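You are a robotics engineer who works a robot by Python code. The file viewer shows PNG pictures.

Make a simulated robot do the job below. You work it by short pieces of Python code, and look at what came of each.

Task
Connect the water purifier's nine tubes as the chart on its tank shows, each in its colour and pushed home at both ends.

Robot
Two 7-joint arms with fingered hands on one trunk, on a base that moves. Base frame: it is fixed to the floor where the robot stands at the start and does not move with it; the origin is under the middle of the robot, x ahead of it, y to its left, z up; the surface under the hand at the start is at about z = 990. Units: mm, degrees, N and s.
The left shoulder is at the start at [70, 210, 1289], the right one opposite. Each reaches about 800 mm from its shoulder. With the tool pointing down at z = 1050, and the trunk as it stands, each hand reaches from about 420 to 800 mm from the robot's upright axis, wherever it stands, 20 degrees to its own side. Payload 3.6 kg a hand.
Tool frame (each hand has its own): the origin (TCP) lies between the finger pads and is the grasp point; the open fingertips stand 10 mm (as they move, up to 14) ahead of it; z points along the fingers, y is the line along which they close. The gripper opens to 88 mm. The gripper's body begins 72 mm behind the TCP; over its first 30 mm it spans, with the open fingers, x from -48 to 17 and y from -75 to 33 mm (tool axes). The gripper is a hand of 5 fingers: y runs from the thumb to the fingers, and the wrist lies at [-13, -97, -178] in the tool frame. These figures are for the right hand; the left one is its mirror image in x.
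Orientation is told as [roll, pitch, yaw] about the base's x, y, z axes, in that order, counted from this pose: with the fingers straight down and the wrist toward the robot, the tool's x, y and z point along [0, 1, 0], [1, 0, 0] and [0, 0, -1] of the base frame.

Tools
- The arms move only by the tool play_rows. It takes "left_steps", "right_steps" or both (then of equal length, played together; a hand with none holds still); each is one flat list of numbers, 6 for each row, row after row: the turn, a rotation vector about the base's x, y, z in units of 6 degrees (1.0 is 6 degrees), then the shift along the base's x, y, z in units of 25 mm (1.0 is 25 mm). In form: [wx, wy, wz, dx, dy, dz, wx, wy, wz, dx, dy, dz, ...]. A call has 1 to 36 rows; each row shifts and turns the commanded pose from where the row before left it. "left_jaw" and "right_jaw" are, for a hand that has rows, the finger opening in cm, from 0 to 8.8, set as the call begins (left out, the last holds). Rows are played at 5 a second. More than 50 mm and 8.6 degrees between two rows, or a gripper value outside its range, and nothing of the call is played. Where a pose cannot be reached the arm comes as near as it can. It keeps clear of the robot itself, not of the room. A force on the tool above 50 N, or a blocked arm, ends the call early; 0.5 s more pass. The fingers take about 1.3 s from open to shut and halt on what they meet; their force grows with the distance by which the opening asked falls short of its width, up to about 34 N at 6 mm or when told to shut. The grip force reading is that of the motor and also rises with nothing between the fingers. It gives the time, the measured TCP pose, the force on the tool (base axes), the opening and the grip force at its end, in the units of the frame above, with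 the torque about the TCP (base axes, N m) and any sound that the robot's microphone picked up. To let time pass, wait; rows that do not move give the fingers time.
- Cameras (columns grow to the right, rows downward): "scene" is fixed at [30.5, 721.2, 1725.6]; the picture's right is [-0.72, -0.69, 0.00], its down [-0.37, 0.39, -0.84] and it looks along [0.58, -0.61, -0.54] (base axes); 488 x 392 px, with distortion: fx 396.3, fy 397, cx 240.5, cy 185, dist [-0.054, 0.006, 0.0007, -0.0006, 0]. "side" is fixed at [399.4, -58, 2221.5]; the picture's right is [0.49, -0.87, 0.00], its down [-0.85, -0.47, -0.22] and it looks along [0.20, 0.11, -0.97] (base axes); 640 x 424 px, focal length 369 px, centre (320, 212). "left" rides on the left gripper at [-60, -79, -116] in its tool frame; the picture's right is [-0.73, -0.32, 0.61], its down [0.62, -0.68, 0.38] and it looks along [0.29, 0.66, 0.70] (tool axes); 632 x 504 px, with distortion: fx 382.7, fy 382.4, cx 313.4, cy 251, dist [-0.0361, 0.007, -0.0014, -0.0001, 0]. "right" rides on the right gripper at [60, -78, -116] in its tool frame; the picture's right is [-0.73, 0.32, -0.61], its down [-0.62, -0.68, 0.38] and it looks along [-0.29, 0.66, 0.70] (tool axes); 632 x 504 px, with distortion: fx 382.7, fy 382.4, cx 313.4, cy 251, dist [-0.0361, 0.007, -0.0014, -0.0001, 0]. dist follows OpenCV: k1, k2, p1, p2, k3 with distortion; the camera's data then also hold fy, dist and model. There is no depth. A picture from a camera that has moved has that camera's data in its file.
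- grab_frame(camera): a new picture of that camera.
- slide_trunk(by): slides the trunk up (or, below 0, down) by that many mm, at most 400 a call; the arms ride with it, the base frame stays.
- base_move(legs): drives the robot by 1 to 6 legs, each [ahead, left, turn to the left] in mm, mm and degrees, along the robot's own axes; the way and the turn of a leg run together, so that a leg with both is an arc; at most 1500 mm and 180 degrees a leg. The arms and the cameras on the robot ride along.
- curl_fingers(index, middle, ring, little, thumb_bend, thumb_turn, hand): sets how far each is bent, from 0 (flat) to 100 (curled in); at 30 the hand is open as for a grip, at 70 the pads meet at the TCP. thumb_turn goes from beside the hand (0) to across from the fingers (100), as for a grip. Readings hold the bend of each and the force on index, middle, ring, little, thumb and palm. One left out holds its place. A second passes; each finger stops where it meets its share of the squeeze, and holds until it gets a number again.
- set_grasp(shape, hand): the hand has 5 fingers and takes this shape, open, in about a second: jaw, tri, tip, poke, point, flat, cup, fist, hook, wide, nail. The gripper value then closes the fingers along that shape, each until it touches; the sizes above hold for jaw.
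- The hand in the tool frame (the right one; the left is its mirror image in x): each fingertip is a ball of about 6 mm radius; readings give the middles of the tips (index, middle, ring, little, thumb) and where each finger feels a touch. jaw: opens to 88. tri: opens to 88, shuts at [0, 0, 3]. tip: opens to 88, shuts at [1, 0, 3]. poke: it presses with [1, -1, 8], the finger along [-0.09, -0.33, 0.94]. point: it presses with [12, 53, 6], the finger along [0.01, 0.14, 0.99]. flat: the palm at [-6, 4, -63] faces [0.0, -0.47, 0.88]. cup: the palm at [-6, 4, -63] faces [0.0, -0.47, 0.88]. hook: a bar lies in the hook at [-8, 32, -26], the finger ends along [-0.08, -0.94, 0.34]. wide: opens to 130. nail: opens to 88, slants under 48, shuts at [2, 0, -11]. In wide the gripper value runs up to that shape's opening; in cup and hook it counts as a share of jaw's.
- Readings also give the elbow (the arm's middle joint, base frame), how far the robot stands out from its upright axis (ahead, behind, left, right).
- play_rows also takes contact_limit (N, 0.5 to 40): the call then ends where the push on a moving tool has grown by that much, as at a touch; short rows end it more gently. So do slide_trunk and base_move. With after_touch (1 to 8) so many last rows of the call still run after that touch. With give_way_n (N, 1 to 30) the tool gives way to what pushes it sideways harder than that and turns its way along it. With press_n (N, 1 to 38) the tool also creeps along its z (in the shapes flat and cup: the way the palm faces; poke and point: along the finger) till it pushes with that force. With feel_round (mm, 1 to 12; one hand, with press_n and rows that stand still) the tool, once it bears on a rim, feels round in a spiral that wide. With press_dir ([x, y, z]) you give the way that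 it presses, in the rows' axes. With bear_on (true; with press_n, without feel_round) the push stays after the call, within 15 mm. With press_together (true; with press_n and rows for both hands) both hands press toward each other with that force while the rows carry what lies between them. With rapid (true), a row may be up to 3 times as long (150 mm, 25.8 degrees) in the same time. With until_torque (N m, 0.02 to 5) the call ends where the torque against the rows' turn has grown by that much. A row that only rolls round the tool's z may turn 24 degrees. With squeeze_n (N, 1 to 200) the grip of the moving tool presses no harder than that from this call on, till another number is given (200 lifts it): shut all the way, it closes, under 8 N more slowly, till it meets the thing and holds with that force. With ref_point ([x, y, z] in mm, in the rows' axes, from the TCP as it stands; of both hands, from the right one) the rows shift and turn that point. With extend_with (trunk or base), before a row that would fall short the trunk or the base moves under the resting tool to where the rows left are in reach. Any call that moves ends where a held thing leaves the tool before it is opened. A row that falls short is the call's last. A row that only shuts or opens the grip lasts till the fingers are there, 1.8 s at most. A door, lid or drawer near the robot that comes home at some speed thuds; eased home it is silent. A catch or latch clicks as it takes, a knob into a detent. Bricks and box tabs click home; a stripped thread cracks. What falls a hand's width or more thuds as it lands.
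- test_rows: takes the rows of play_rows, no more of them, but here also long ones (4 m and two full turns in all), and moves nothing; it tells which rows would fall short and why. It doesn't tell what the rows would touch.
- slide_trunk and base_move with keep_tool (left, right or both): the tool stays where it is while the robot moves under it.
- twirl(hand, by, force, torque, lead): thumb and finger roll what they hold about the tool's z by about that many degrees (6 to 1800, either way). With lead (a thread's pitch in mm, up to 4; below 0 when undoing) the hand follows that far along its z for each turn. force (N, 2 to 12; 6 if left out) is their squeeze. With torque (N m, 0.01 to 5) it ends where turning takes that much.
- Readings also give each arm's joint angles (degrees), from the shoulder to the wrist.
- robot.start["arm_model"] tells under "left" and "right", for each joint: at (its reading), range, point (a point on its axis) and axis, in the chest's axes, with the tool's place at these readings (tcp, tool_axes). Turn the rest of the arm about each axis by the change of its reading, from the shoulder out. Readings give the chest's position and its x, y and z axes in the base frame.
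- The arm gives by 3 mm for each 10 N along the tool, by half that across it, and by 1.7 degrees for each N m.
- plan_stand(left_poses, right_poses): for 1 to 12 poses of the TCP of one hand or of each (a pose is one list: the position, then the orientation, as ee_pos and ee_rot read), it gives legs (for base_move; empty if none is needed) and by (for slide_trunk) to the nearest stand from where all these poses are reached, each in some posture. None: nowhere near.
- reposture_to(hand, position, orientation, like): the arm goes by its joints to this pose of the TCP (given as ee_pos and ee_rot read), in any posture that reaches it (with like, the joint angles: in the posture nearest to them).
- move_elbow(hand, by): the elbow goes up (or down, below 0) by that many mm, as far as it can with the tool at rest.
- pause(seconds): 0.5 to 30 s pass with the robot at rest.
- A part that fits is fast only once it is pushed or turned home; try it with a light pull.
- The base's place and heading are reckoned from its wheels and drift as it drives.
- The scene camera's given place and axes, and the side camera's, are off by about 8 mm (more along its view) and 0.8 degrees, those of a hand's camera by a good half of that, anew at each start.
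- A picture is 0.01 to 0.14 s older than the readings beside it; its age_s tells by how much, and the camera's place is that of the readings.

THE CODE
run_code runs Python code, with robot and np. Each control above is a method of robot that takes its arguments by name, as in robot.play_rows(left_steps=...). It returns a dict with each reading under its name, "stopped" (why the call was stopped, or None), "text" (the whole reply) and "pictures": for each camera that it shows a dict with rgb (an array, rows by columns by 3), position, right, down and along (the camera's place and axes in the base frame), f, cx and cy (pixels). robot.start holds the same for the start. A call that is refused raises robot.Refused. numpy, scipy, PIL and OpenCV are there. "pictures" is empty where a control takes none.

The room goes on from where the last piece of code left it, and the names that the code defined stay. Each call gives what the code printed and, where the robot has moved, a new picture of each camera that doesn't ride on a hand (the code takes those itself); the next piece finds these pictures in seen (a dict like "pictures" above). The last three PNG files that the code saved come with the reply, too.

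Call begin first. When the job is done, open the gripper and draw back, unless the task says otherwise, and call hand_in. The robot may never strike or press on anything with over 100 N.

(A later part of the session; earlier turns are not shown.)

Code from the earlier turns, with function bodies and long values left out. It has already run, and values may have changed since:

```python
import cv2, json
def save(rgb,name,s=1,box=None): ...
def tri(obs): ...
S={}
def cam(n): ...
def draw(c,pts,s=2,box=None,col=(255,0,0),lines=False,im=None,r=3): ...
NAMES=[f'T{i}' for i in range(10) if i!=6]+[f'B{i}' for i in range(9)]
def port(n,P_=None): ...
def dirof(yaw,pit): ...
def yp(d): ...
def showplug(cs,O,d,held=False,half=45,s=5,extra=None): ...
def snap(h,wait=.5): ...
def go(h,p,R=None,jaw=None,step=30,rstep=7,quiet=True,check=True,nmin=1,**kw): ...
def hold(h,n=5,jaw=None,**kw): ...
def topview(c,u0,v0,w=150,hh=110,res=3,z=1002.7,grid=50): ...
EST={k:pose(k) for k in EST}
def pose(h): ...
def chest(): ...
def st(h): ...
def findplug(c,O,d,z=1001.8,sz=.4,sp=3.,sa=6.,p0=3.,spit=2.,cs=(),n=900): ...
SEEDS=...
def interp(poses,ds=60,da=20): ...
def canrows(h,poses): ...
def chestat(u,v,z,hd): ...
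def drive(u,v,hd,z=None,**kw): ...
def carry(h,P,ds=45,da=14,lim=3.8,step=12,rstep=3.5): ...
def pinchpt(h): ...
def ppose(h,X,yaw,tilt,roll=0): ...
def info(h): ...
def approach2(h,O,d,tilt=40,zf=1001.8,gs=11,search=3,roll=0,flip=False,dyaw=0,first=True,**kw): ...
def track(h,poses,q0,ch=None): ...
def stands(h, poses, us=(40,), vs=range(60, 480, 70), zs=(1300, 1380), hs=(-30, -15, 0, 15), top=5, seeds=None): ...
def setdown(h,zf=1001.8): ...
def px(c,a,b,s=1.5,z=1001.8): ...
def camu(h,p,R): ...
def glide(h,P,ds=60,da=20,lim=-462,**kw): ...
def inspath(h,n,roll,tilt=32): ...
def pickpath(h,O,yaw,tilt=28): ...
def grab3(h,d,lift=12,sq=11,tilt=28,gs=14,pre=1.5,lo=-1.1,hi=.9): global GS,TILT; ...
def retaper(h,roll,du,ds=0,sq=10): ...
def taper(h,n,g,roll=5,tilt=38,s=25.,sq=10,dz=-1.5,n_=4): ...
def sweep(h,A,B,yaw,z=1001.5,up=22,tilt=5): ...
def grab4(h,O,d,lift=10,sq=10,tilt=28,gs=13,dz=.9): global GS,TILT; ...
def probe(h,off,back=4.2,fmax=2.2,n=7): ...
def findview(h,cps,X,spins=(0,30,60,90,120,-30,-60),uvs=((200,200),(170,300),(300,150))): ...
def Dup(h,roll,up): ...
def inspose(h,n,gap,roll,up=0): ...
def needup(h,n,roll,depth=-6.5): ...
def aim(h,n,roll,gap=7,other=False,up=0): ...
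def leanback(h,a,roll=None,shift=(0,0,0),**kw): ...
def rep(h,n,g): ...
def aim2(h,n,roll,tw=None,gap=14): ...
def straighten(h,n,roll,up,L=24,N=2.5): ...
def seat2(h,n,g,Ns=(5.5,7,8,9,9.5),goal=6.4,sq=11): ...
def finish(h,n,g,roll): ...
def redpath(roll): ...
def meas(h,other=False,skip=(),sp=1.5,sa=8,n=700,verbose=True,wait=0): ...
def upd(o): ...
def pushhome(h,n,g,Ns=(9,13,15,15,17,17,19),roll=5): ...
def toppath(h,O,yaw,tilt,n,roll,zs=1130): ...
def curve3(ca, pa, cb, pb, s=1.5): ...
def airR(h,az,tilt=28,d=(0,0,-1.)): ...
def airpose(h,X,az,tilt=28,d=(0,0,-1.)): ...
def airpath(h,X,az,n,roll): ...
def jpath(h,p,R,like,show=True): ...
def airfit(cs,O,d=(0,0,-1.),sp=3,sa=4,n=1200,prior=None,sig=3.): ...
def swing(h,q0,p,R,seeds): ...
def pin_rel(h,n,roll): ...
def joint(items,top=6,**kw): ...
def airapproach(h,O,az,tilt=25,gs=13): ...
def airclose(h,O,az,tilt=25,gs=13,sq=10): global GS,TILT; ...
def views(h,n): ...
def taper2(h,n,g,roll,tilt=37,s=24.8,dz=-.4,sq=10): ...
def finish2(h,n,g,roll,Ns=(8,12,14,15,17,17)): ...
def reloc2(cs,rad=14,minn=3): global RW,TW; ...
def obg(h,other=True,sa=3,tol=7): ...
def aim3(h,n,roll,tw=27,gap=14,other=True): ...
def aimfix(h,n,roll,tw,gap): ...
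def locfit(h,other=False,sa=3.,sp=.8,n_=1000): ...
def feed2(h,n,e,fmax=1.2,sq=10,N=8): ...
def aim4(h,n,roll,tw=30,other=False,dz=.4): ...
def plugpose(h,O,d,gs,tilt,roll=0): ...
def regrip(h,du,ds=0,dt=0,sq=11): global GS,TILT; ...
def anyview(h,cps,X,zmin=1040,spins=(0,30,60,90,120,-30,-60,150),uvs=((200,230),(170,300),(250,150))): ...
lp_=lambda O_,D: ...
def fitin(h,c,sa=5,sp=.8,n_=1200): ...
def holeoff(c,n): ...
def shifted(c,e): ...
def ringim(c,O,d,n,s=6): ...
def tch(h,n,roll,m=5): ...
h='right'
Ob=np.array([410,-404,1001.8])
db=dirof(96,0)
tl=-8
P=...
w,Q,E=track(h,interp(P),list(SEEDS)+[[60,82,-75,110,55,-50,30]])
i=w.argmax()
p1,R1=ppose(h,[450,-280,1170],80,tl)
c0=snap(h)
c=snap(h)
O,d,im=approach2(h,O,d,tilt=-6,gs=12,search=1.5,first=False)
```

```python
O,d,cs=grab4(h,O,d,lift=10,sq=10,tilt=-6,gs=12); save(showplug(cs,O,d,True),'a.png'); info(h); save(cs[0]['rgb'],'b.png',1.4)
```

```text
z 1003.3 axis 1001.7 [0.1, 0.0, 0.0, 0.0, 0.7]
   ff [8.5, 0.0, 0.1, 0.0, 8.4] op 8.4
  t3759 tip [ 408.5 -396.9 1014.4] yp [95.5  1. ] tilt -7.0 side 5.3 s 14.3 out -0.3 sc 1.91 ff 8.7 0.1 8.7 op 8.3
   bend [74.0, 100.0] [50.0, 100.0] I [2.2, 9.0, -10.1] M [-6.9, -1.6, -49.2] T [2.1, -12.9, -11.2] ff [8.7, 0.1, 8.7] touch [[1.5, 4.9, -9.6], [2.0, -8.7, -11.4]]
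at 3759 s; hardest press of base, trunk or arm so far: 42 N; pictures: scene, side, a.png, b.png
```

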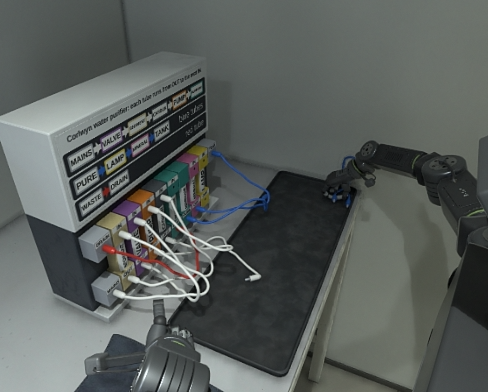

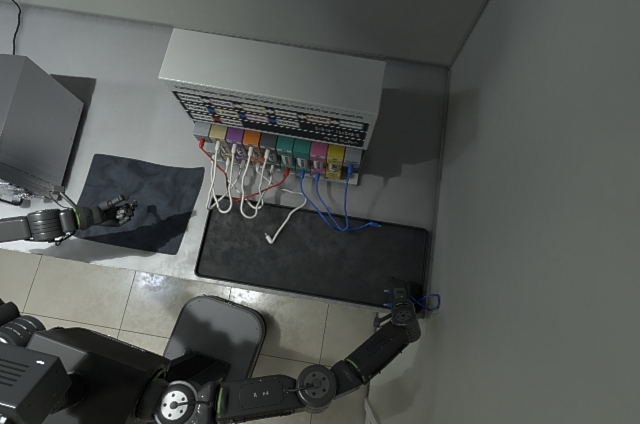

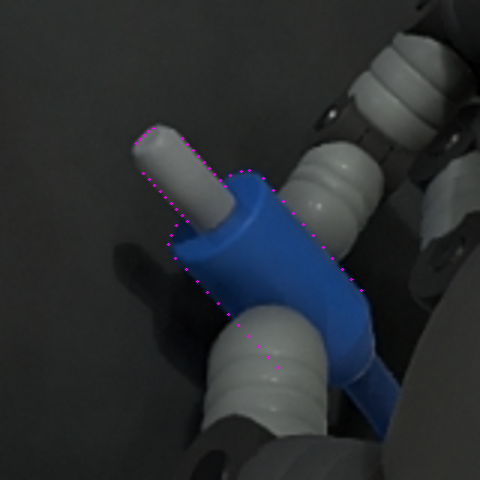

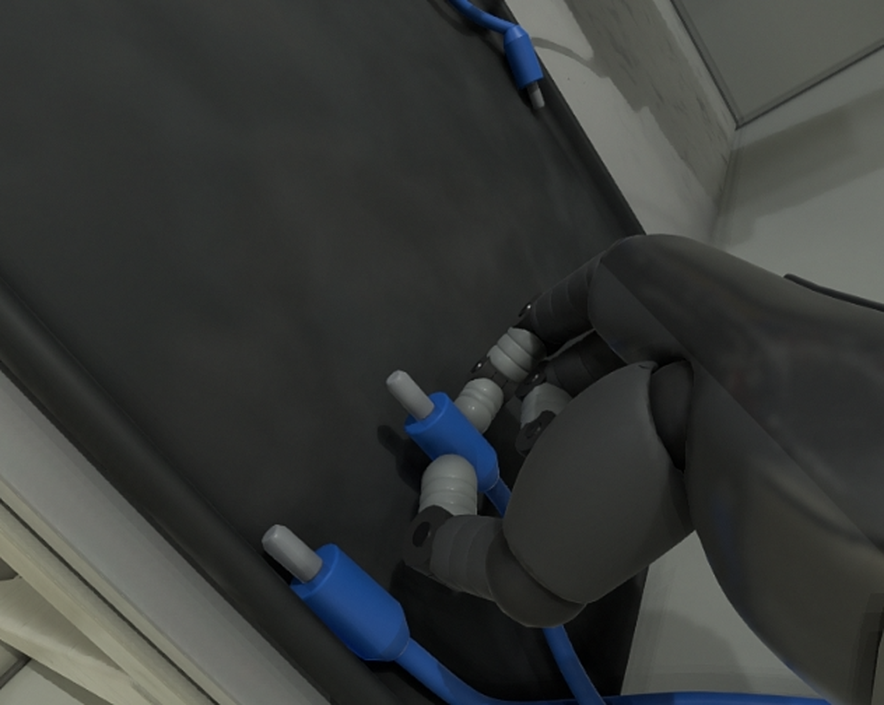

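```python
O,d,cs=carry(h,[ppose(h,[430,-370,1016],92,-4),ppose(h,[455,-300,1018],82,0)],ds=40,da=14,lim=4.5); st(h)
save(topview(cam('side'),480,-330,w=230,hh=170,res=2.2),'b.png'); save(cs[0]['rgb'],'a.png',1.2)
```

```text
t3760 tip [ 418.2 -370.9 1015.6] yp [91.6  2.1] tilt -7.2 side 5.0 s 14.3 out -0.3 sc 1.92 ff 8.9 0.0 8.5 op 8.3
  t3762 tip [ 430.  -342.8 1019.9] yp [87.9  3.8] tilt -7.7 side 4.1 s 14.3 out -0.4 sc 1.97 ff 9.0 0.0 8.6 op 8.3
  t3763 tip [ 443.7 -307.8 1019.3] yp [82.7  4.5] tilt -6.4 side 4.2 s 14.1 out -0.3 sc 2.00 ff 9.0 0.1 8.6 op 8.3
  t3764 tip [ 457.3 -275.  1020. ] yp [78.5  6.9] tilt -6.9 side 3.5 s 13.9 out 0.3 sc 1.97 ff 9.0 0.1 8.6 op 8.3
right p [ 454.42 -302.25 1006.3 ] q [  91.   82. -112.   82.   95.  -32.   -3.] elb [  90. -226. 1288.] F [-0.38 -0.18  0.3 ] open 8.3 grip 10.1
at 3764 s; hardest press of base, trunk or arm so far: 42 N; pictures: scene, side, b.png, a.png
```

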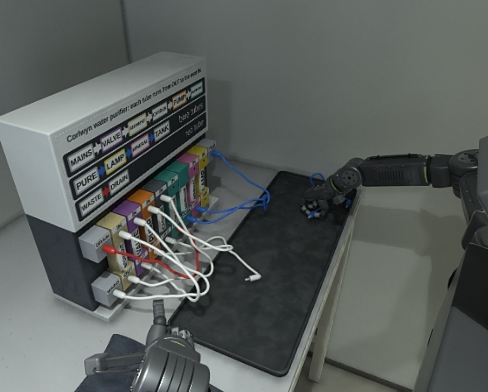

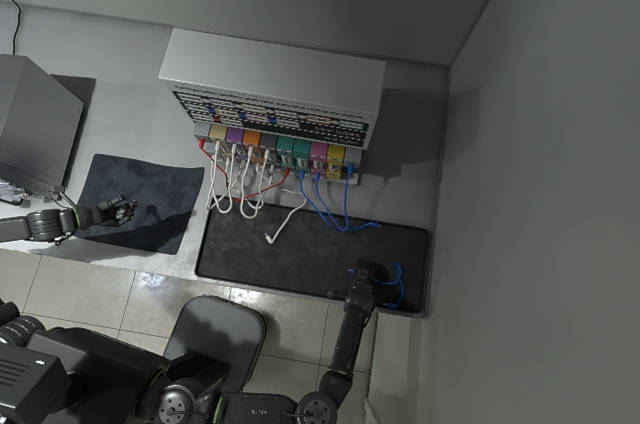

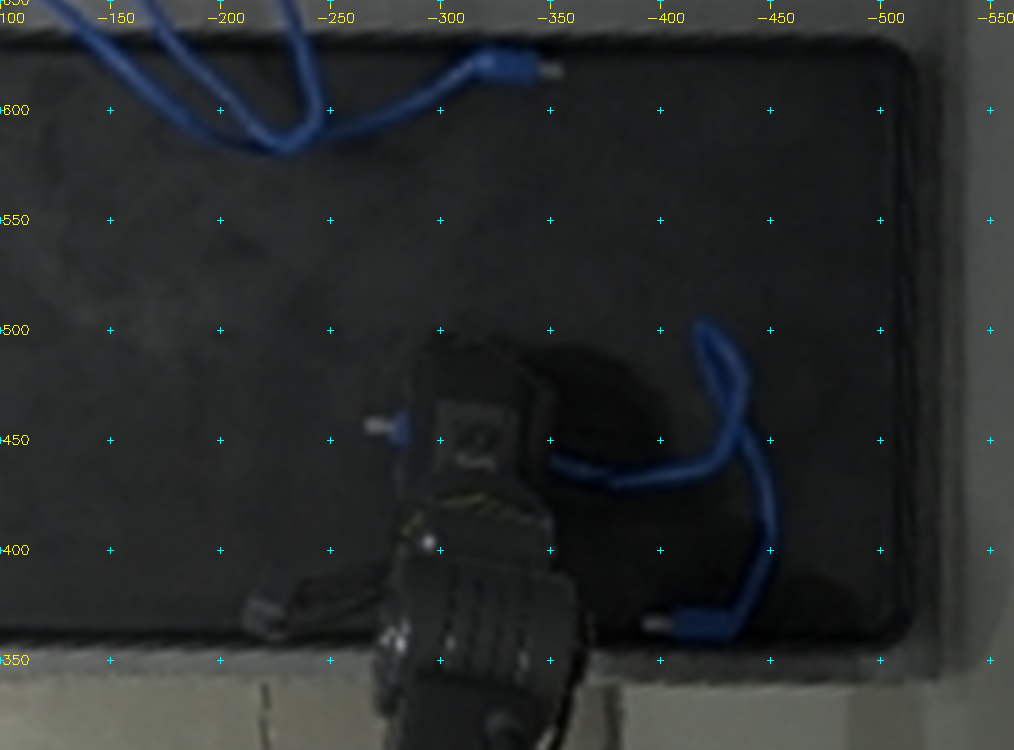

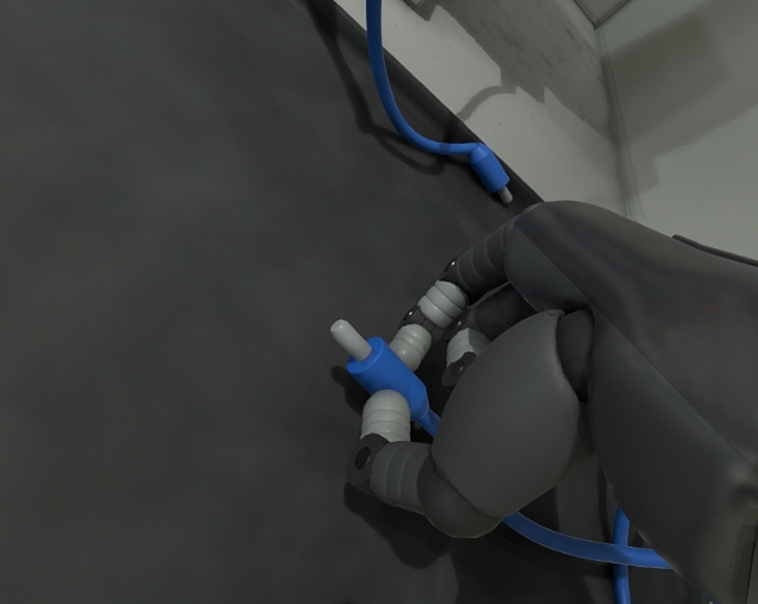

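```python
P=[ppose(h,[475,-220,1020],75,2),ppose(h,[485,-140,1020],70,2)]; print(canrows(h,P))
O,d,cs=carry(h,P,ds=42,da=14,lim=4.5); st(h)
save(topview(cam('side'),480,-270,w=230,hh=170,res=2.2),'b.png'); save(cs[0]['rgb'],'a.png',1.2)
```

```text
(True, 'every row is in reach')
  t3767 tip [ 470.5 -234.8 1023.7] yp [74.8  7.7] tilt -6.8 side 3.5 s 13.8 out 0.4 sc 2.04 ff 9.0 0.0 8.7 op 8.3
  t3768 tip [ 481.5 -194.2 1023.1] yp [70.3 10.1] tilt -8.2 side 5.0 s 14.0 out 0.7 sc 2.03 ff 8.6 0.0 8.3 op 8.2
  t3769 tip [ 486.7 -155.7 1026.3] yp [67.9 10.3] tilt -8.3 side 4.4 s 14.1 out 0.5 sc 2.10 ff 8.7 0.0 8.1 op 8.2
  t3771 tip [ 494.8 -113.8 1023.8] yp [65.2 10.6] tilt -8.8 side 4.4 s 14.1 out 0.6 sc 2.08 ff 8.5 0.0 8.2 op 8.2
right p [ 485.62 -139.02 1007.9 ] q [  87.   75. -107.  110.   48.  -48.   66.] elb [ 127. -220. 1285.] F [ 0.08 -0.67  0.6 ] open 8.2 grip 9.9
at 3771 s; hardest press of base, trunk or arm so far: 42 N; pictures: scene, side, b.png, a.png
```

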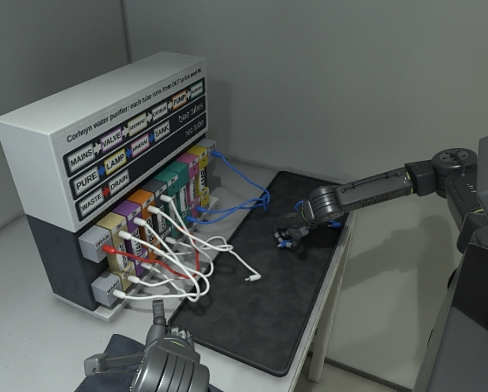

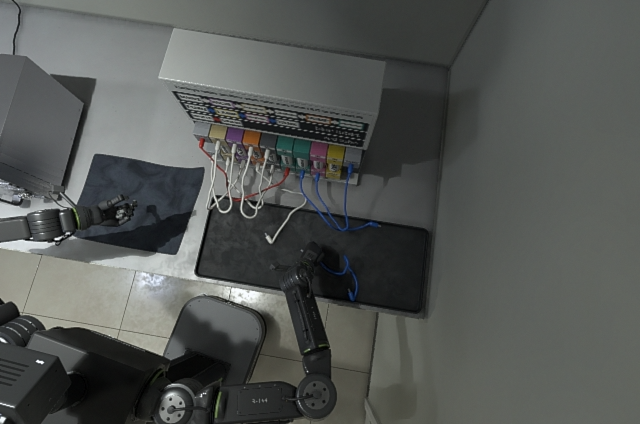

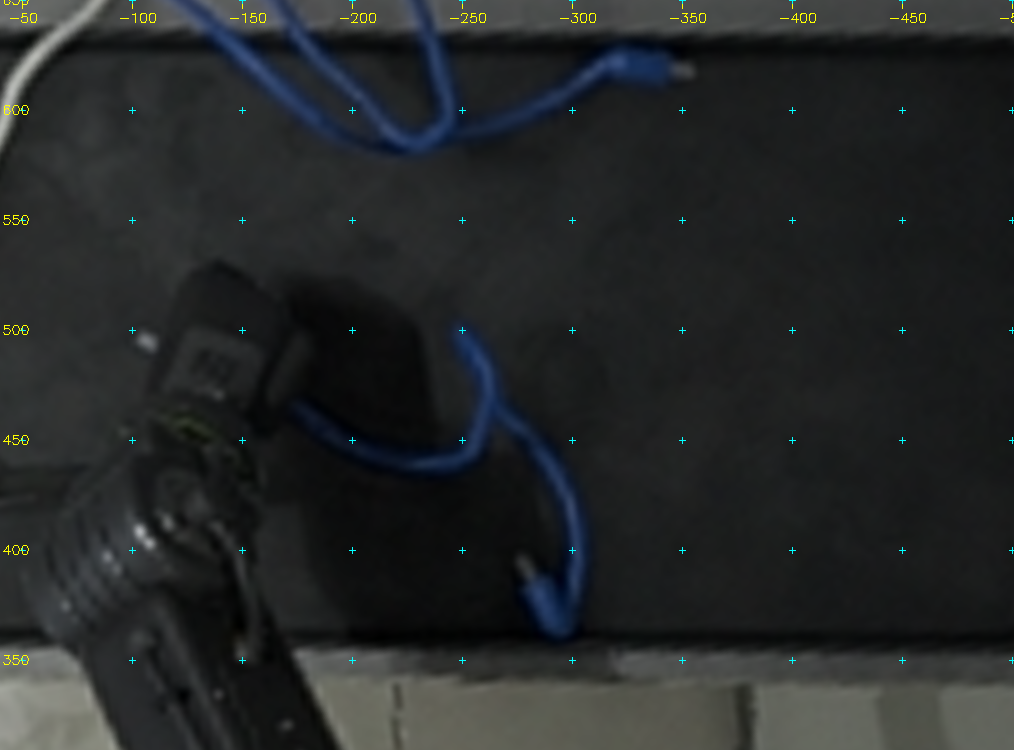

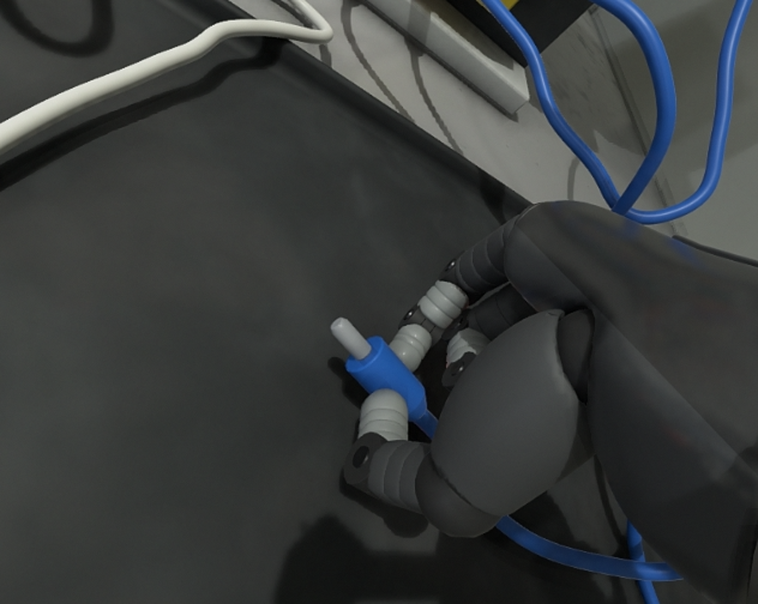

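```python
n='B8'; roll=12
for yw in (30,45,60):
    P=pickpath(h,np.array([535,-135,1001.8]),yw)+[ppose(h,[600,-160,1100],-1.4,30,roll)]+inspath(h,n,roll,32)
    print(yw,stands(h,interp(P),vs=range(120,380,30),zs=(1260,1300,1340),hs=(-15,-10,-5,0,5,10),top=6,seeds=list(SEEDS)+[[60,82,-75,110,55,-50,30]]))
```

```text
30 [(17, 40, 360, 1340, 0), (13, 40, 330, 1340, 0), (13, 40, 330, 1340, -5), (12, 40, 360, 1340, 10), (12, 40, 360, 1300, 0), (11, 40, 360, 1260, -5)]
45 [(16, 40, 360, 1340, 0), (14, 40, 330, 1340, -5), (12, 40, 360, 1340, 10), (12, 40, 330, 1340, 0), (11, 40, 330, 1300, -5), (11, 40, 300, 1300, -10)]
60 [(16, 40, 360, 1340, 0), (14, 40, 330, 1340, -5), (13, 40, 330, 1340, 0), (11, 40, 360, 1340, 10), (11, 40, 360, 1300, 0), (11, 40, 330, 1300, -5)]
at 3771 s; hardest press of base, trunk or arm so far: 42 N; pictures: none, as the robot has not moved
```

```python
P=[ppose(h,[525,-145,1014],50,-5)]; print(canrows(h,P))
O,d,cs=carry(h,P,ds=30,da=10,lim=4.5); setdown(h); st(h)
p,R=EST[h]; go(h,p+[0,0,40],R,step=15); c=snap(h); save(c['rgb'],'a.png',1.4)
```

```text
(True, 'every row is in reach')
  t3772 tip [ 510.3 -117.9 1024. ] yp [58.8  8.7] tilt -8.8 side 4.4 s 14.0 out 0.8 sc 2.16 ff 8.4 0.0 8.2 op 8.2
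  t3773 tip [ 526.4 -119.5 1016.2] yp [52.5  6. ] tilt -8.8 side 4.2 s 14.1 out 0.5 sc 2.28 ff 8.5 0.0 8.1 op 8.2
  t3774 tip [ 540.8 -124.3 1016.9] yp [45.4  3.9] tilt -9.1 side 4.4 s 14.0 out 0.6 sc 2.18 ff 8.4 0.0 8.3 op 8.2
right p [ 522.58 -148.46 1016.2 ] q [  89.   62. -107.  102.   46.  -69.   84.] elb [ 193. -198. 1284.] F [-0.38  0.13 -0.2 ] open 24.3 grip 0.1
at 3781 s; hardest press of base, trunk or arm so far: 42 N; pictures: scene, side, a.png
```

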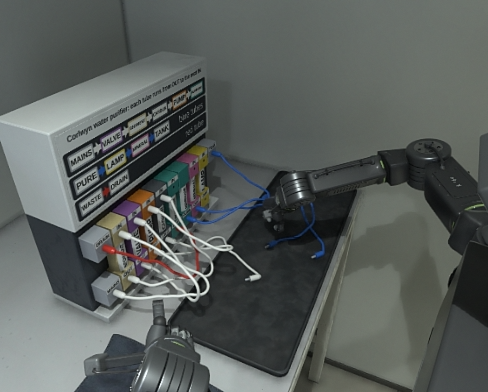

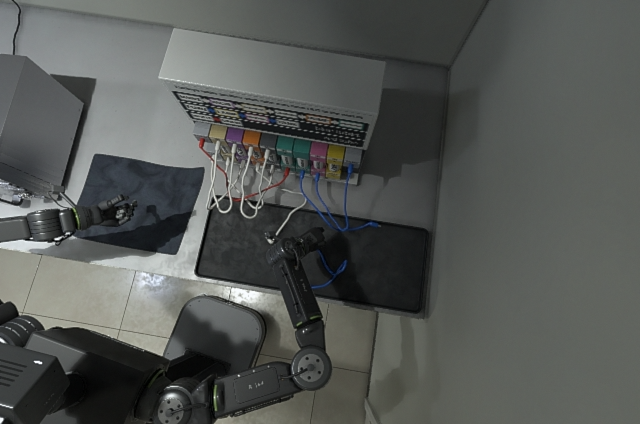

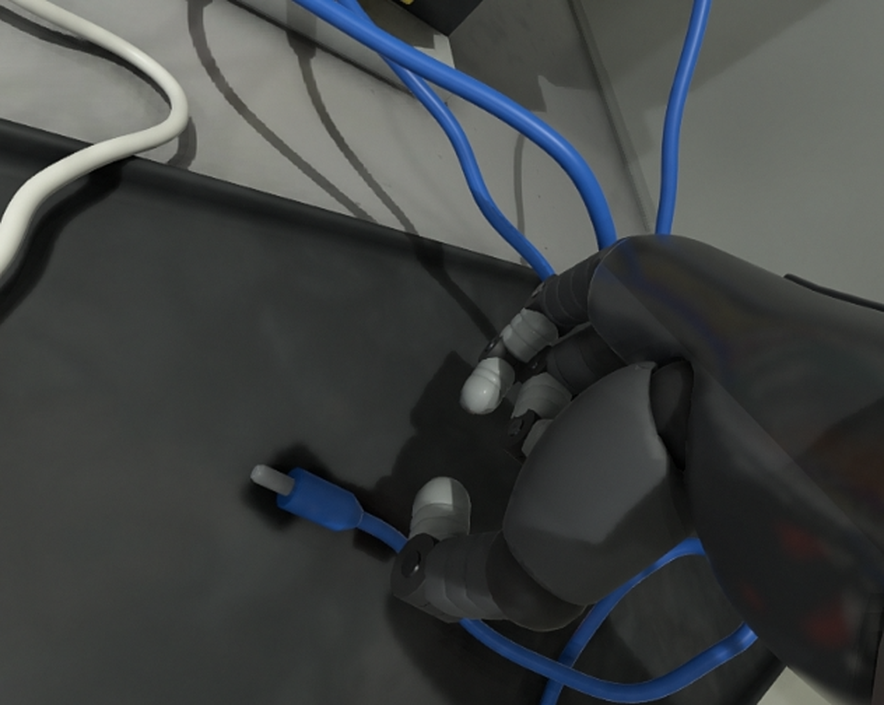

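```python
O,d=px(c,(287,485),(358,520),s=1.4); O,d,sb=findplug(c,O,d,sp=2.5)
p,R=ppose(h,O-13*d+[0,0,100],55,15); print(canrows(h,[(p,R)])); glide(h,[(p,R)])
drive(40,350,0,contact_limit=15,keep_tool='right'); upd(robot.slide_trunk(by=float(1335-chest()[0][2]),keep_tool='right')); EST[h]=pose(h); EST['left']=pose('left'); st(h); print(chest()[0])
yw=yp(d)[0]
P=pickpath(h,O,yw)+[ppose(h,[600,-160,1100],-1.4,30,roll)]+inspath(h,n,roll,32)
w,Q,E=track(h,interp([EST[h]]+P),S[h+'_joint angles']); print(w); print(np.round(Q[::2,0])); print(canrows(h,P))
```

```text
px [ 526.5 -129.3 1001.8] 59
  plug [ 525.93 -129.67 1001.76] [61.8  1.4] score 2.11
(True, 'every row is in reach')
chest [  39.74  346.97 1299.9 ] heading 0.0
right p [ 518.92 -144.73 1089.4 ] q [  86.   93. -100.  105.   61.  -44.   66.] elb [ 119. -167. 1326.] F [ 0.1   0.28 -0.1 ] open 24.3 grip 0.1
[  39.42  346.97 1331.6 ]
[-1.]
[[ 78.  92. -92. 105.  61. -43.  66.]
 [ 71.  92. -96.  96.  85. -20.  45.]
 [ 68.  92. -93.  96.  85. -20.  45.]
 [ 70.  92. -85. 101.  65. -35.  78.]
 [ 72.  80. -83.  97.  49. -58. 118.]
 [ 76.  65. -88.  77.  50. -63. 129.]
 [ 76.  41. -87.  33.  59. -51. 111.]]
(True, 'every row is in reach')
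at 3788 s; hardest press of base, trunk or arm so far: 42 N; pictures: scene, side
```

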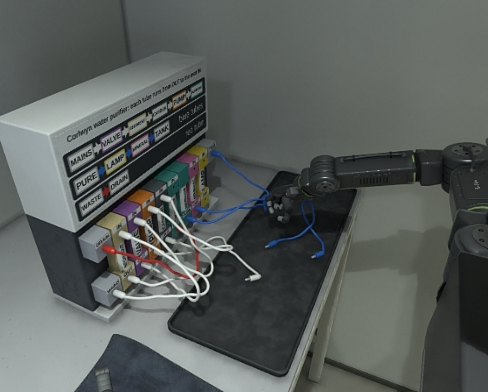

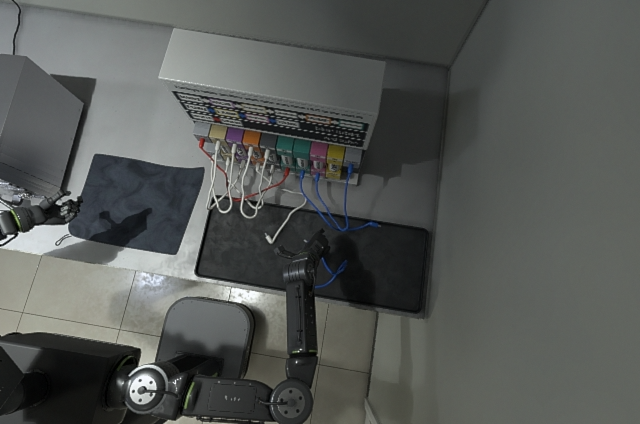

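```python
q0=np.array(S[h+'_joint angles'],float)
for v_,z_,hd in [(320,1310,0),(290,1310,0),(260,1310,0),(290,1310,5),(290,1310,-5),(260,1330,-5),(230,1310,0),(290,1350,0)]:
    ch=chestat(40,v_,z_,hd); w,Q,E=track(h,interp([EST[h]]+P),q0,ch); Q=Q[:,0]
    print((v_,z_,hd),np.round(w),'pick',np.round(Q[4]),'aim',np.round(Q[-4]),'end',np.round(Q[-1]),'max q2 %.0f min q6 %.0f max q7 %.0f'%(Q[:,1].max(),Q[:,5].min(),Q[:,6].max()))
print([ (j['range']) for j in robot.start['arm_model']['right']['joints']] if 'joints' in robot.start['arm_model']['right'] else robot.start['arm_model']['right'].keys())
```

```text
(320, 1310, 0) [-1.] pick [ 70.  93. -92. 103.  74. -24.  57.] aim [ 81.  66. -91.  82.  51. -68. 133.] end [ 79.  49. -94.  53.  52. -53. 130.] max q2 96 min q6 -74 max q7 134
(290, 1310, 0) [-1.] pick [ 71.  92. -93. 108.  63. -26.  70.] aim [ 83.  64. -95.  86.  50. -70. 138.] end [ 81.  48. -97.  59.  51. -56. 137.] max q2 95 min q6 -77 max q7 139
(260, 1310, 0) [3.] pick [ 72.  91. -93. 113.  53. -30.  81.] aim [  88.   62. -102.   90.   51.  -72.  144.] end [  84.   47. -102.   63.   50.  -58.  142.] max q2 94 min q6 -78 max q7 144
(290, 1310, 5) [-1.] pick [ 66. 100. -91. 110.  63. -23.  71.] aim [ 76.  73. -86.  91.  48. -71. 137.] end [ 77.  58. -91.  65.  47. -58. 137.] max q2 104 min q6 -77 max q7 139
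(290, 1310, -5) [6.] pick [ 74.  84. -94. 105.  63. -29.  69.] aim [  87.   55. -100.   81.   52.  -68.  138.] end [  83.   38. -100.   51.   54.  -54.  134.] max q2 87 min q6 -75 max q7 139
(260, 1330, -5) [5.] pick [ 72.  82. -95. 108.  50. -29.  82.] aim [  86.   53. -101.   84.   50.  -69.  144.] end [  81.   37. -100.   53.   50.  -55.  140.] max q2 85 min q6 -76 max q7 145
(230, 1310, 0) [3.] pick [ 72.  89. -94. 117.  46. -33.  90.] aim [  95.   58. -111.   92.   53.  -72.  150.] end [  86.   45. -106.   66.   51.  -60.  148.] max q2 92 min q6 -78 max q7 151
(290, 1350, 0) [9.] pick [ 69.  89. -98. 105.  53. -21.  78.] aim [ 77.  62. -93.  84.  47. -66. 140.] end [ 75.  46. -93.  54.  47. -53. 137.] max q2 93 min q6 -72 max q7 142
dict_keys(['at', 'range', 'point', 'axis', 'slides', 'tcp', 'tool_axes'])
at 3788 s; hardest press of base, trunk or arm so far: 42 N; pictures: none, as the robot has not moved
```

```python
print(robot.start['arm_model']['right']['range'])
drive(41,292,-1.5,contact_limit=15,keep_tool='right'); upd(robot.slide_trunk(by=float(1342-chest()[0][2]),keep_tool='right')) if abs(1342-chest()[0][2])>8 else 0
EST[h]=pose(h); EST['left']=pose('left'); st(h); print(chest()[0])
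pv,Rv=ppose(h,[590,-120,1170],0,25,12); print(canrows(h,[(pv,Rv)])); glide(h,[(pv,Rv)]); c=snap(h); reloc2([c],minn=2); c=snap(h); reloc2([c],minn=2); st(h)
save(draw(c,np.array([port(k) for k in NAMES]),1.5,None,(0,255,0)),'a.png')
```

```text
[[-66.0, 170.0], [-23.0, 147.0], [-147.0, 147.0], [2.0, 144.0], [-164.0, 164.0], [-81.0, 81.0], [-172.0, 172.0]]
chest [  41.43  293.45 1331.1 ] heading -1.5
right p [ 519.11 -142.68 1090.1 ] q [  87.   88. -103.  113.   51.  -48.   80.] elb [ 134. -224. 1332.] F [ 0.48  0.15 -0.6 ] open 24.3 grip 0.0
[  43.4   294.24 1341.6 ]
(True, 'every row is in reach')
reloc2 [['T8', 'B8']] [ 0.72 -0.23  0.01  0.   -0.    0.27  0.02 -0.01  0.  ] res 0.09
reloc2 [['T8', 'B8']] [-0.05 -0.   -0.   -0.   -0.    0.3   0.02 -0.01 -0.  ] res 0.09
right p [ 593.77 -118.14 1159.1 ] q [ 104.   66. -109.  102.   60.  -81.  140.] elb [ 247. -192. 1370.] F [-0.13 -0.06  0.  ] open 24.3 grip 0.0
at 3796 s; hardest press of base, trunk or arm so far: 42 N; pictures: scene, side, a.png
```

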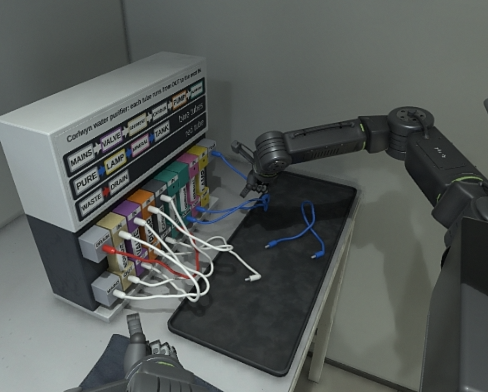

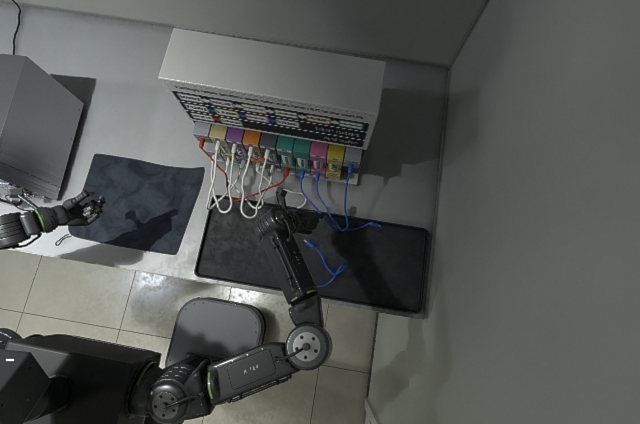

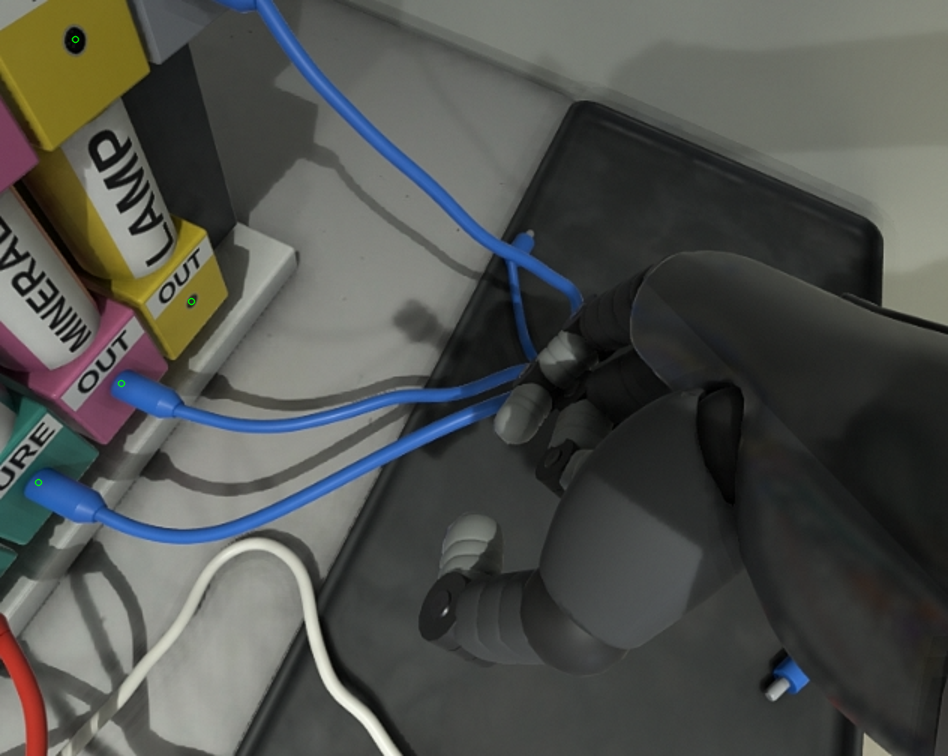

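```python
cs_,cd_=cam('scene'),cam('side'); print(tri([(cs_,np.array([307,201.])),(cd_,np.array([346,262.]))]))
hold(h,3,jaw=2.0,squeeze_n=20)
yw=yp(d)[0]; P=[ppose(h,O-13*d+[0,0,120],40,25),ppose(h,O-13*d+[0,0,70],yw,31)]; glide(h,P); c=snap(h); O,d,sb=findplug(c,O,d,sp=3)
save(c['rgb'],'a.png',1.4); st(h)
```

```text
(array([ 473.26, -253.12, 1084.37]), [array([0.7, 0.2]), array([-0. , -0.6])])
  plug [ 526.13 -128.75 1002.14] [60.4  4.5] score 1.68
right p [ 520.91 -139.2  1062.1 ] q [  96.   90. -121.  106.   62.  -20.   71.] elb [ 122. -227. 1329.] F [0.38 0.18 0.2 ] open 21.8 grip 0.0
at 3803 s; hardest press of base, trunk or arm so far: 42 N; pictures: scene, side, a.png
```

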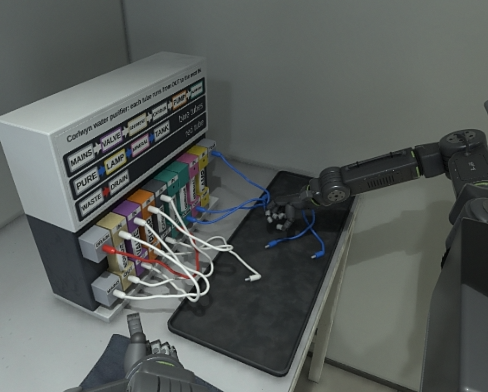

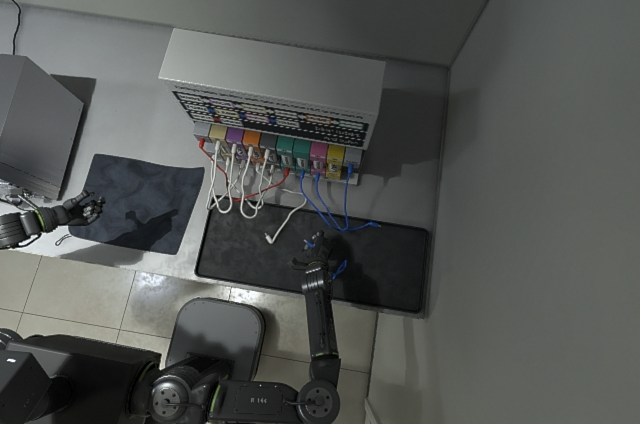

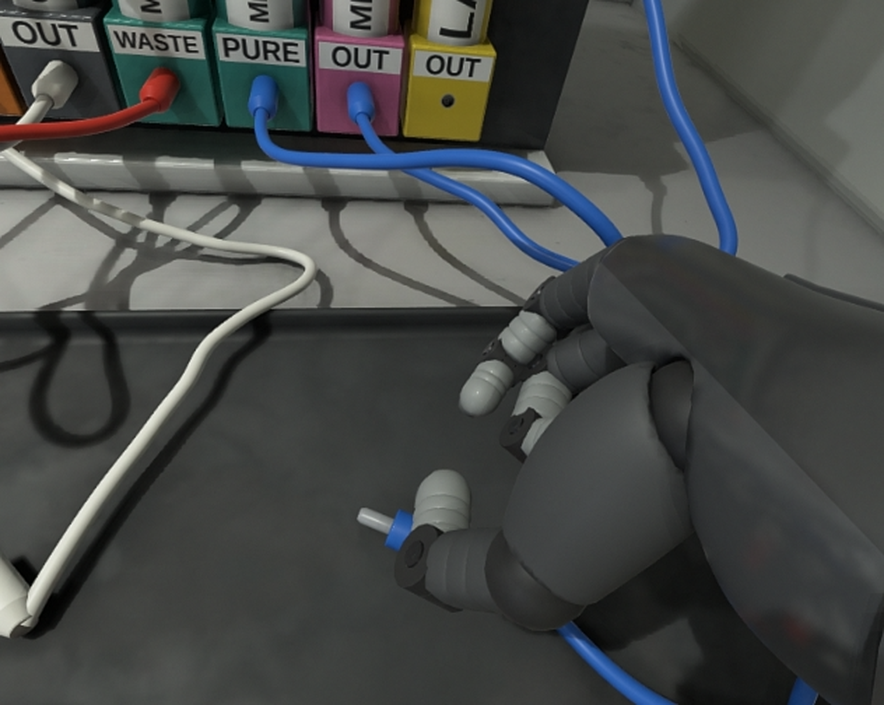

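```python
O,d,im=approach2(h,O,d,tilt=31,gs=13,search=1.5,first=False); print(np.round(pinchpt(h)-(O-13*d),1))
O,d,cs=grab4(h,O,d,lift=10,sq=10.5,tilt=31,gs=13); save(np.hstack([im,showplug(cs,O,d,True)]),'a.png'); info(h)
```

```text
plug [ 526.11 -128.87 1002.35] [63.3  4.9] score 2.02
  touch 1.7 [0.0, 1.6, 0.0, 0.0, 0.0, 0.0] [None, [-8.1, -0.2, -21.1], None, None, None] z 1001.1
  plug [ 524.76 -127.67 1002.65] [65.4  6.1] score 1.98
[0.  0.  0.7]
   z 1002.9 axis 1001.3 [0.1, 0.0, 0.0, 0.0, 0.1]
   ff [9.7, 0.0, 0.0, 0.0, 10.1] op 6.6
  t3818 tip [ 525.1 -112.3 1017.9] yp [74.5  9.4] tilt 21.2 side -11.1 s 11.7 out 1.4 sc 1.99 ff 10.4 0.0 10.4 op 6.6
   bend [75.0, 100.0] [50.0, 100.0] I [8.0, 7.7, -10.1] M [-7.3, -2.3, -48.9] T [3.9, -13.5, -10.7] ff [10.4, 0.0, 10.4] touch [[6.5, 3.4, -9.8], [4.6, -8.9, -7.7]]
at 3818 s; hardest press of base, trunk or arm so far: 42 N; pictures: scene, side, a.png
```

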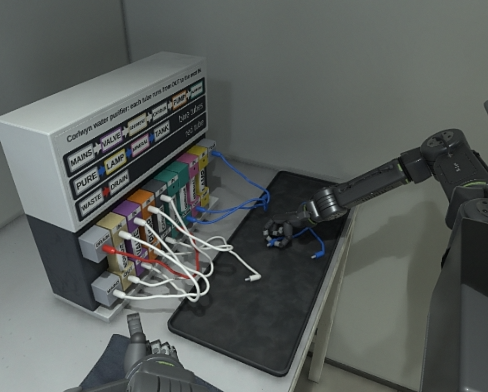

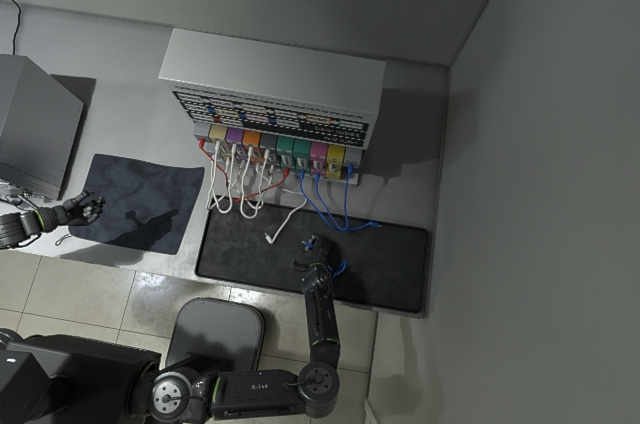

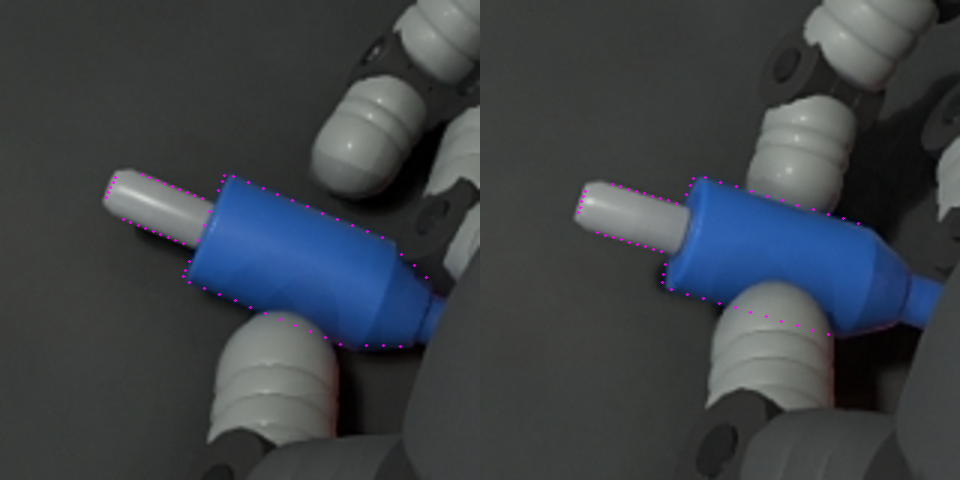

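```python
q0=np.array(S[h+'_joint angles'],float)
for r_ in (0,6,12,20,28):
    P=[ppose(h,[530,-145,1075],45,30,0),ppose(h,[580,-165,1110],10,30,r_)]+[ppose(h,[670,-178,1100],-8,30,r_)]+inspath(h,n,r_,30)
    w,Q,E=track(h,interp([EST[h]]+P),q0); Q=Q[:,0]; print(r_,np.round(w),np.round(Q[-4]),np.round(Q[-1]),Q[:,5].min().round(),[round(camu(h,*P[k])) for k in (-2,-1)])
O,d,cs=carry(h,[ppose(h,[528,-142,1060],52,30,0)],ds=25,da=10,lim=4); save(showplug(cs,O,d,True),'a.png')
```

```text
0 [4.] [ 82.  50. -98.  72.  42. -77. 141.] [ 76.  42. -98.  55.  36. -58. 143.] -77.0 [-22, -41]
6 [7.] [ 82.  52. -96.  72.  46. -74. 140.] [ 77.  43. -97.  54.  42. -55. 140.] -74.0 [-22, -41]
12 [10.] [ 82.  54. -94.  71.  52. -71. 138.] [ 77.  44. -96.  53.  49. -52. 136.] -71.0 [-22, -41]
20 [14.] [ 82.  55. -92.  70.  59. -67. 135.] [ 77.  45. -95.  51.  60. -49. 130.] -67.0 [-22, -41]
28 [18.] [ 81.  57. -90.  67.  68. -63. 131.] [ 77.  45. -93.  47.  72. -47. 123.] -63.0 [-22, -41]
  t3819 tip [ 529.8 -114.4 1041.5] yp [70.1 12.2] tilt 18.2 side -11.9 s 11.6 out 2.3 sc 1.90 ff 10.2 0.0 10.3 op 6.6
  t3820 tip [ 543.3 -121.1 1064. ] yp [46.8 10.3] tilt 19.6 side 5.2 s 13.6 out 2.0 sc 2.00 ff 9.1 0.0 8.8 op 7.0
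at 3820 s; hardest press of base, trunk or arm so far: 42 N; pictures: scene, side, a.png
```

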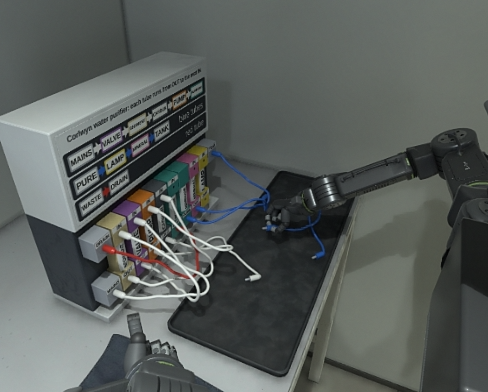

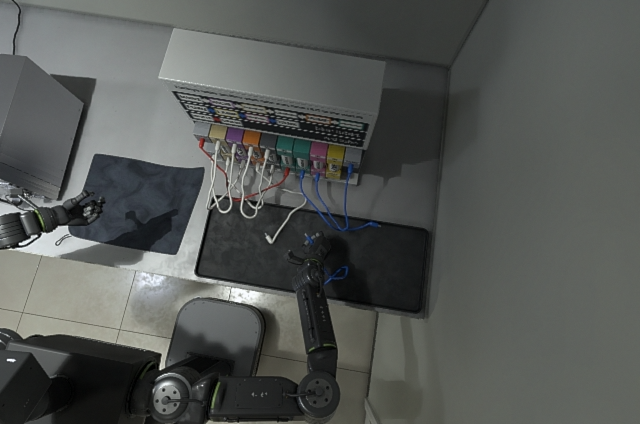

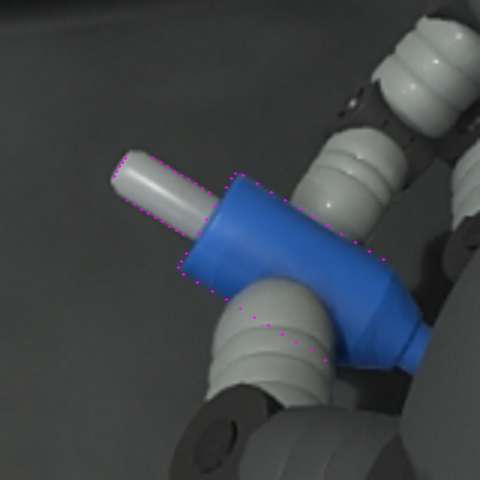

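```python
roll=12
O,d,cs=carry(h,[ppose(h,[575,-160,1098],22,30,6),ppose(h,[640,-176,1100],2,30,roll)],ds=35,da=12,lim=3.8); save(cs[0]['rgb'],'a.png',1.4); info(h)
```

```text
t3822 tip [ 560.1 -128.  1079.4] yp [41.9 13.9] tilt 16.1 side -0.6 s 13.3 out 1.3 sc 1.98 ff 10.0 0.0 9.8 op 6.6
  t3823 tip [ 579.7 -137.1 1091.2] yp [32.6 14.1] tilt 16.5 side -1.5 s 13.1 out 1.1 sc 2.08 ff 10.0 0.1 9.8 op 5.4
  t3824 tip [ 596.3 -146.7 1104. ] yp [23.2 14.6] tilt 15.5 side -2.4 s 12.7 out 1.3 sc 2.07 ff 10.4 0.0 9.6 op 5.1
  t3826 tip [ 630.9 -158.9 1104.9] yp [12.5 16.2] tilt 14.3 side -3.1 s 13.0 out 1.5 sc 1.69 ff 10.5 0.1 9.8 op 5.0
  t3827 tip [ 666.3 -174.1 1100.4] yp [-3.6  5.4] tilt 23.4 side 4.4 s 13.2 out 1.6 sc 1.43 ff 10.5 0.1 9.7 op 5.0
   bend [74.0, 100.0] [50.0, 100.0] I [3.0, 7.5, -8.8] M [-7.3, -2.3, -48.9] T [2.4, -14.4, -10.9] ff [10.5, 0.1, 9.7] touch [[2.0, 4.1, -8.1], [2.7, -9.6, -8.4]]
at 3827 s; hardest press of base, trunk or arm so far: 42 N; pictures: scene, side, a.png
```

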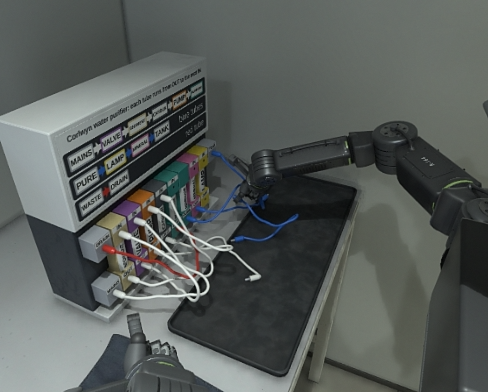

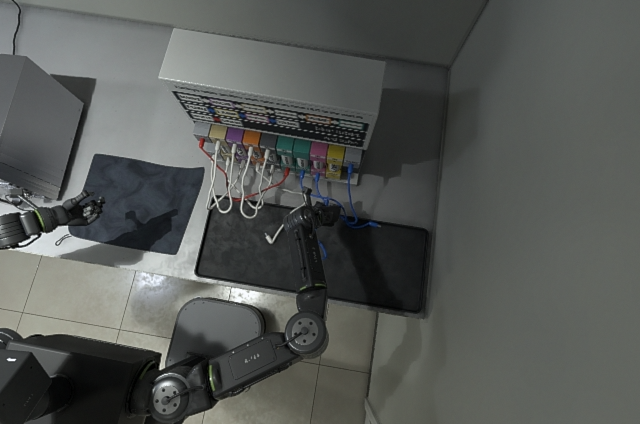

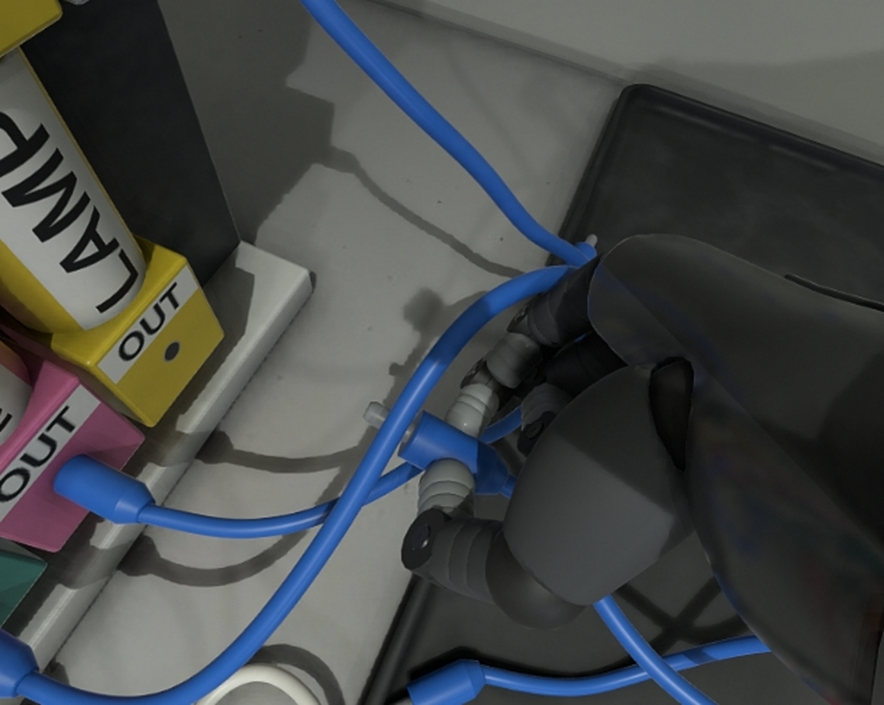

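```python
O,d,cs=carry(h,[ppose(h,[580,-162,1096],15,30,8)],ds=35,da=12,lim=3.8); c=cs[0]; save(c['rgb'],'a.png',1.4)
cs_,cd_=cam('scene'),cam('side')
save(np.hstack([cv2.resize(cs_['rgb'][140:260,180:320],(700,600),interpolation=cv2.INTER_CUBIC),cv2.resize(cd_['rgb'][155:275,275:395],(600,600),interpolation=cv2.INTER_CUBIC)]),'b.png')
```

```text
t3829 tip [ 634.4 -162.2 1104.2] yp [ 7.2 16.5] tilt 13.6 side -1.5 s 12.1 out 1.5 sc 1.74 ff 10.2 0.0 9.9 op 5.0
  t3831 tip [ 602.2 -152.4 1105.1] yp [13.7 22.9] tilt 6.9 side -2.1 s 12.5 out 1.4 sc 2.06 ff 10.0 0.0 9.7 op 4.8
at 3832 s; hardest press of base, trunk or arm so far: 42 N; pictures: scene, side, a.png, b.png
```

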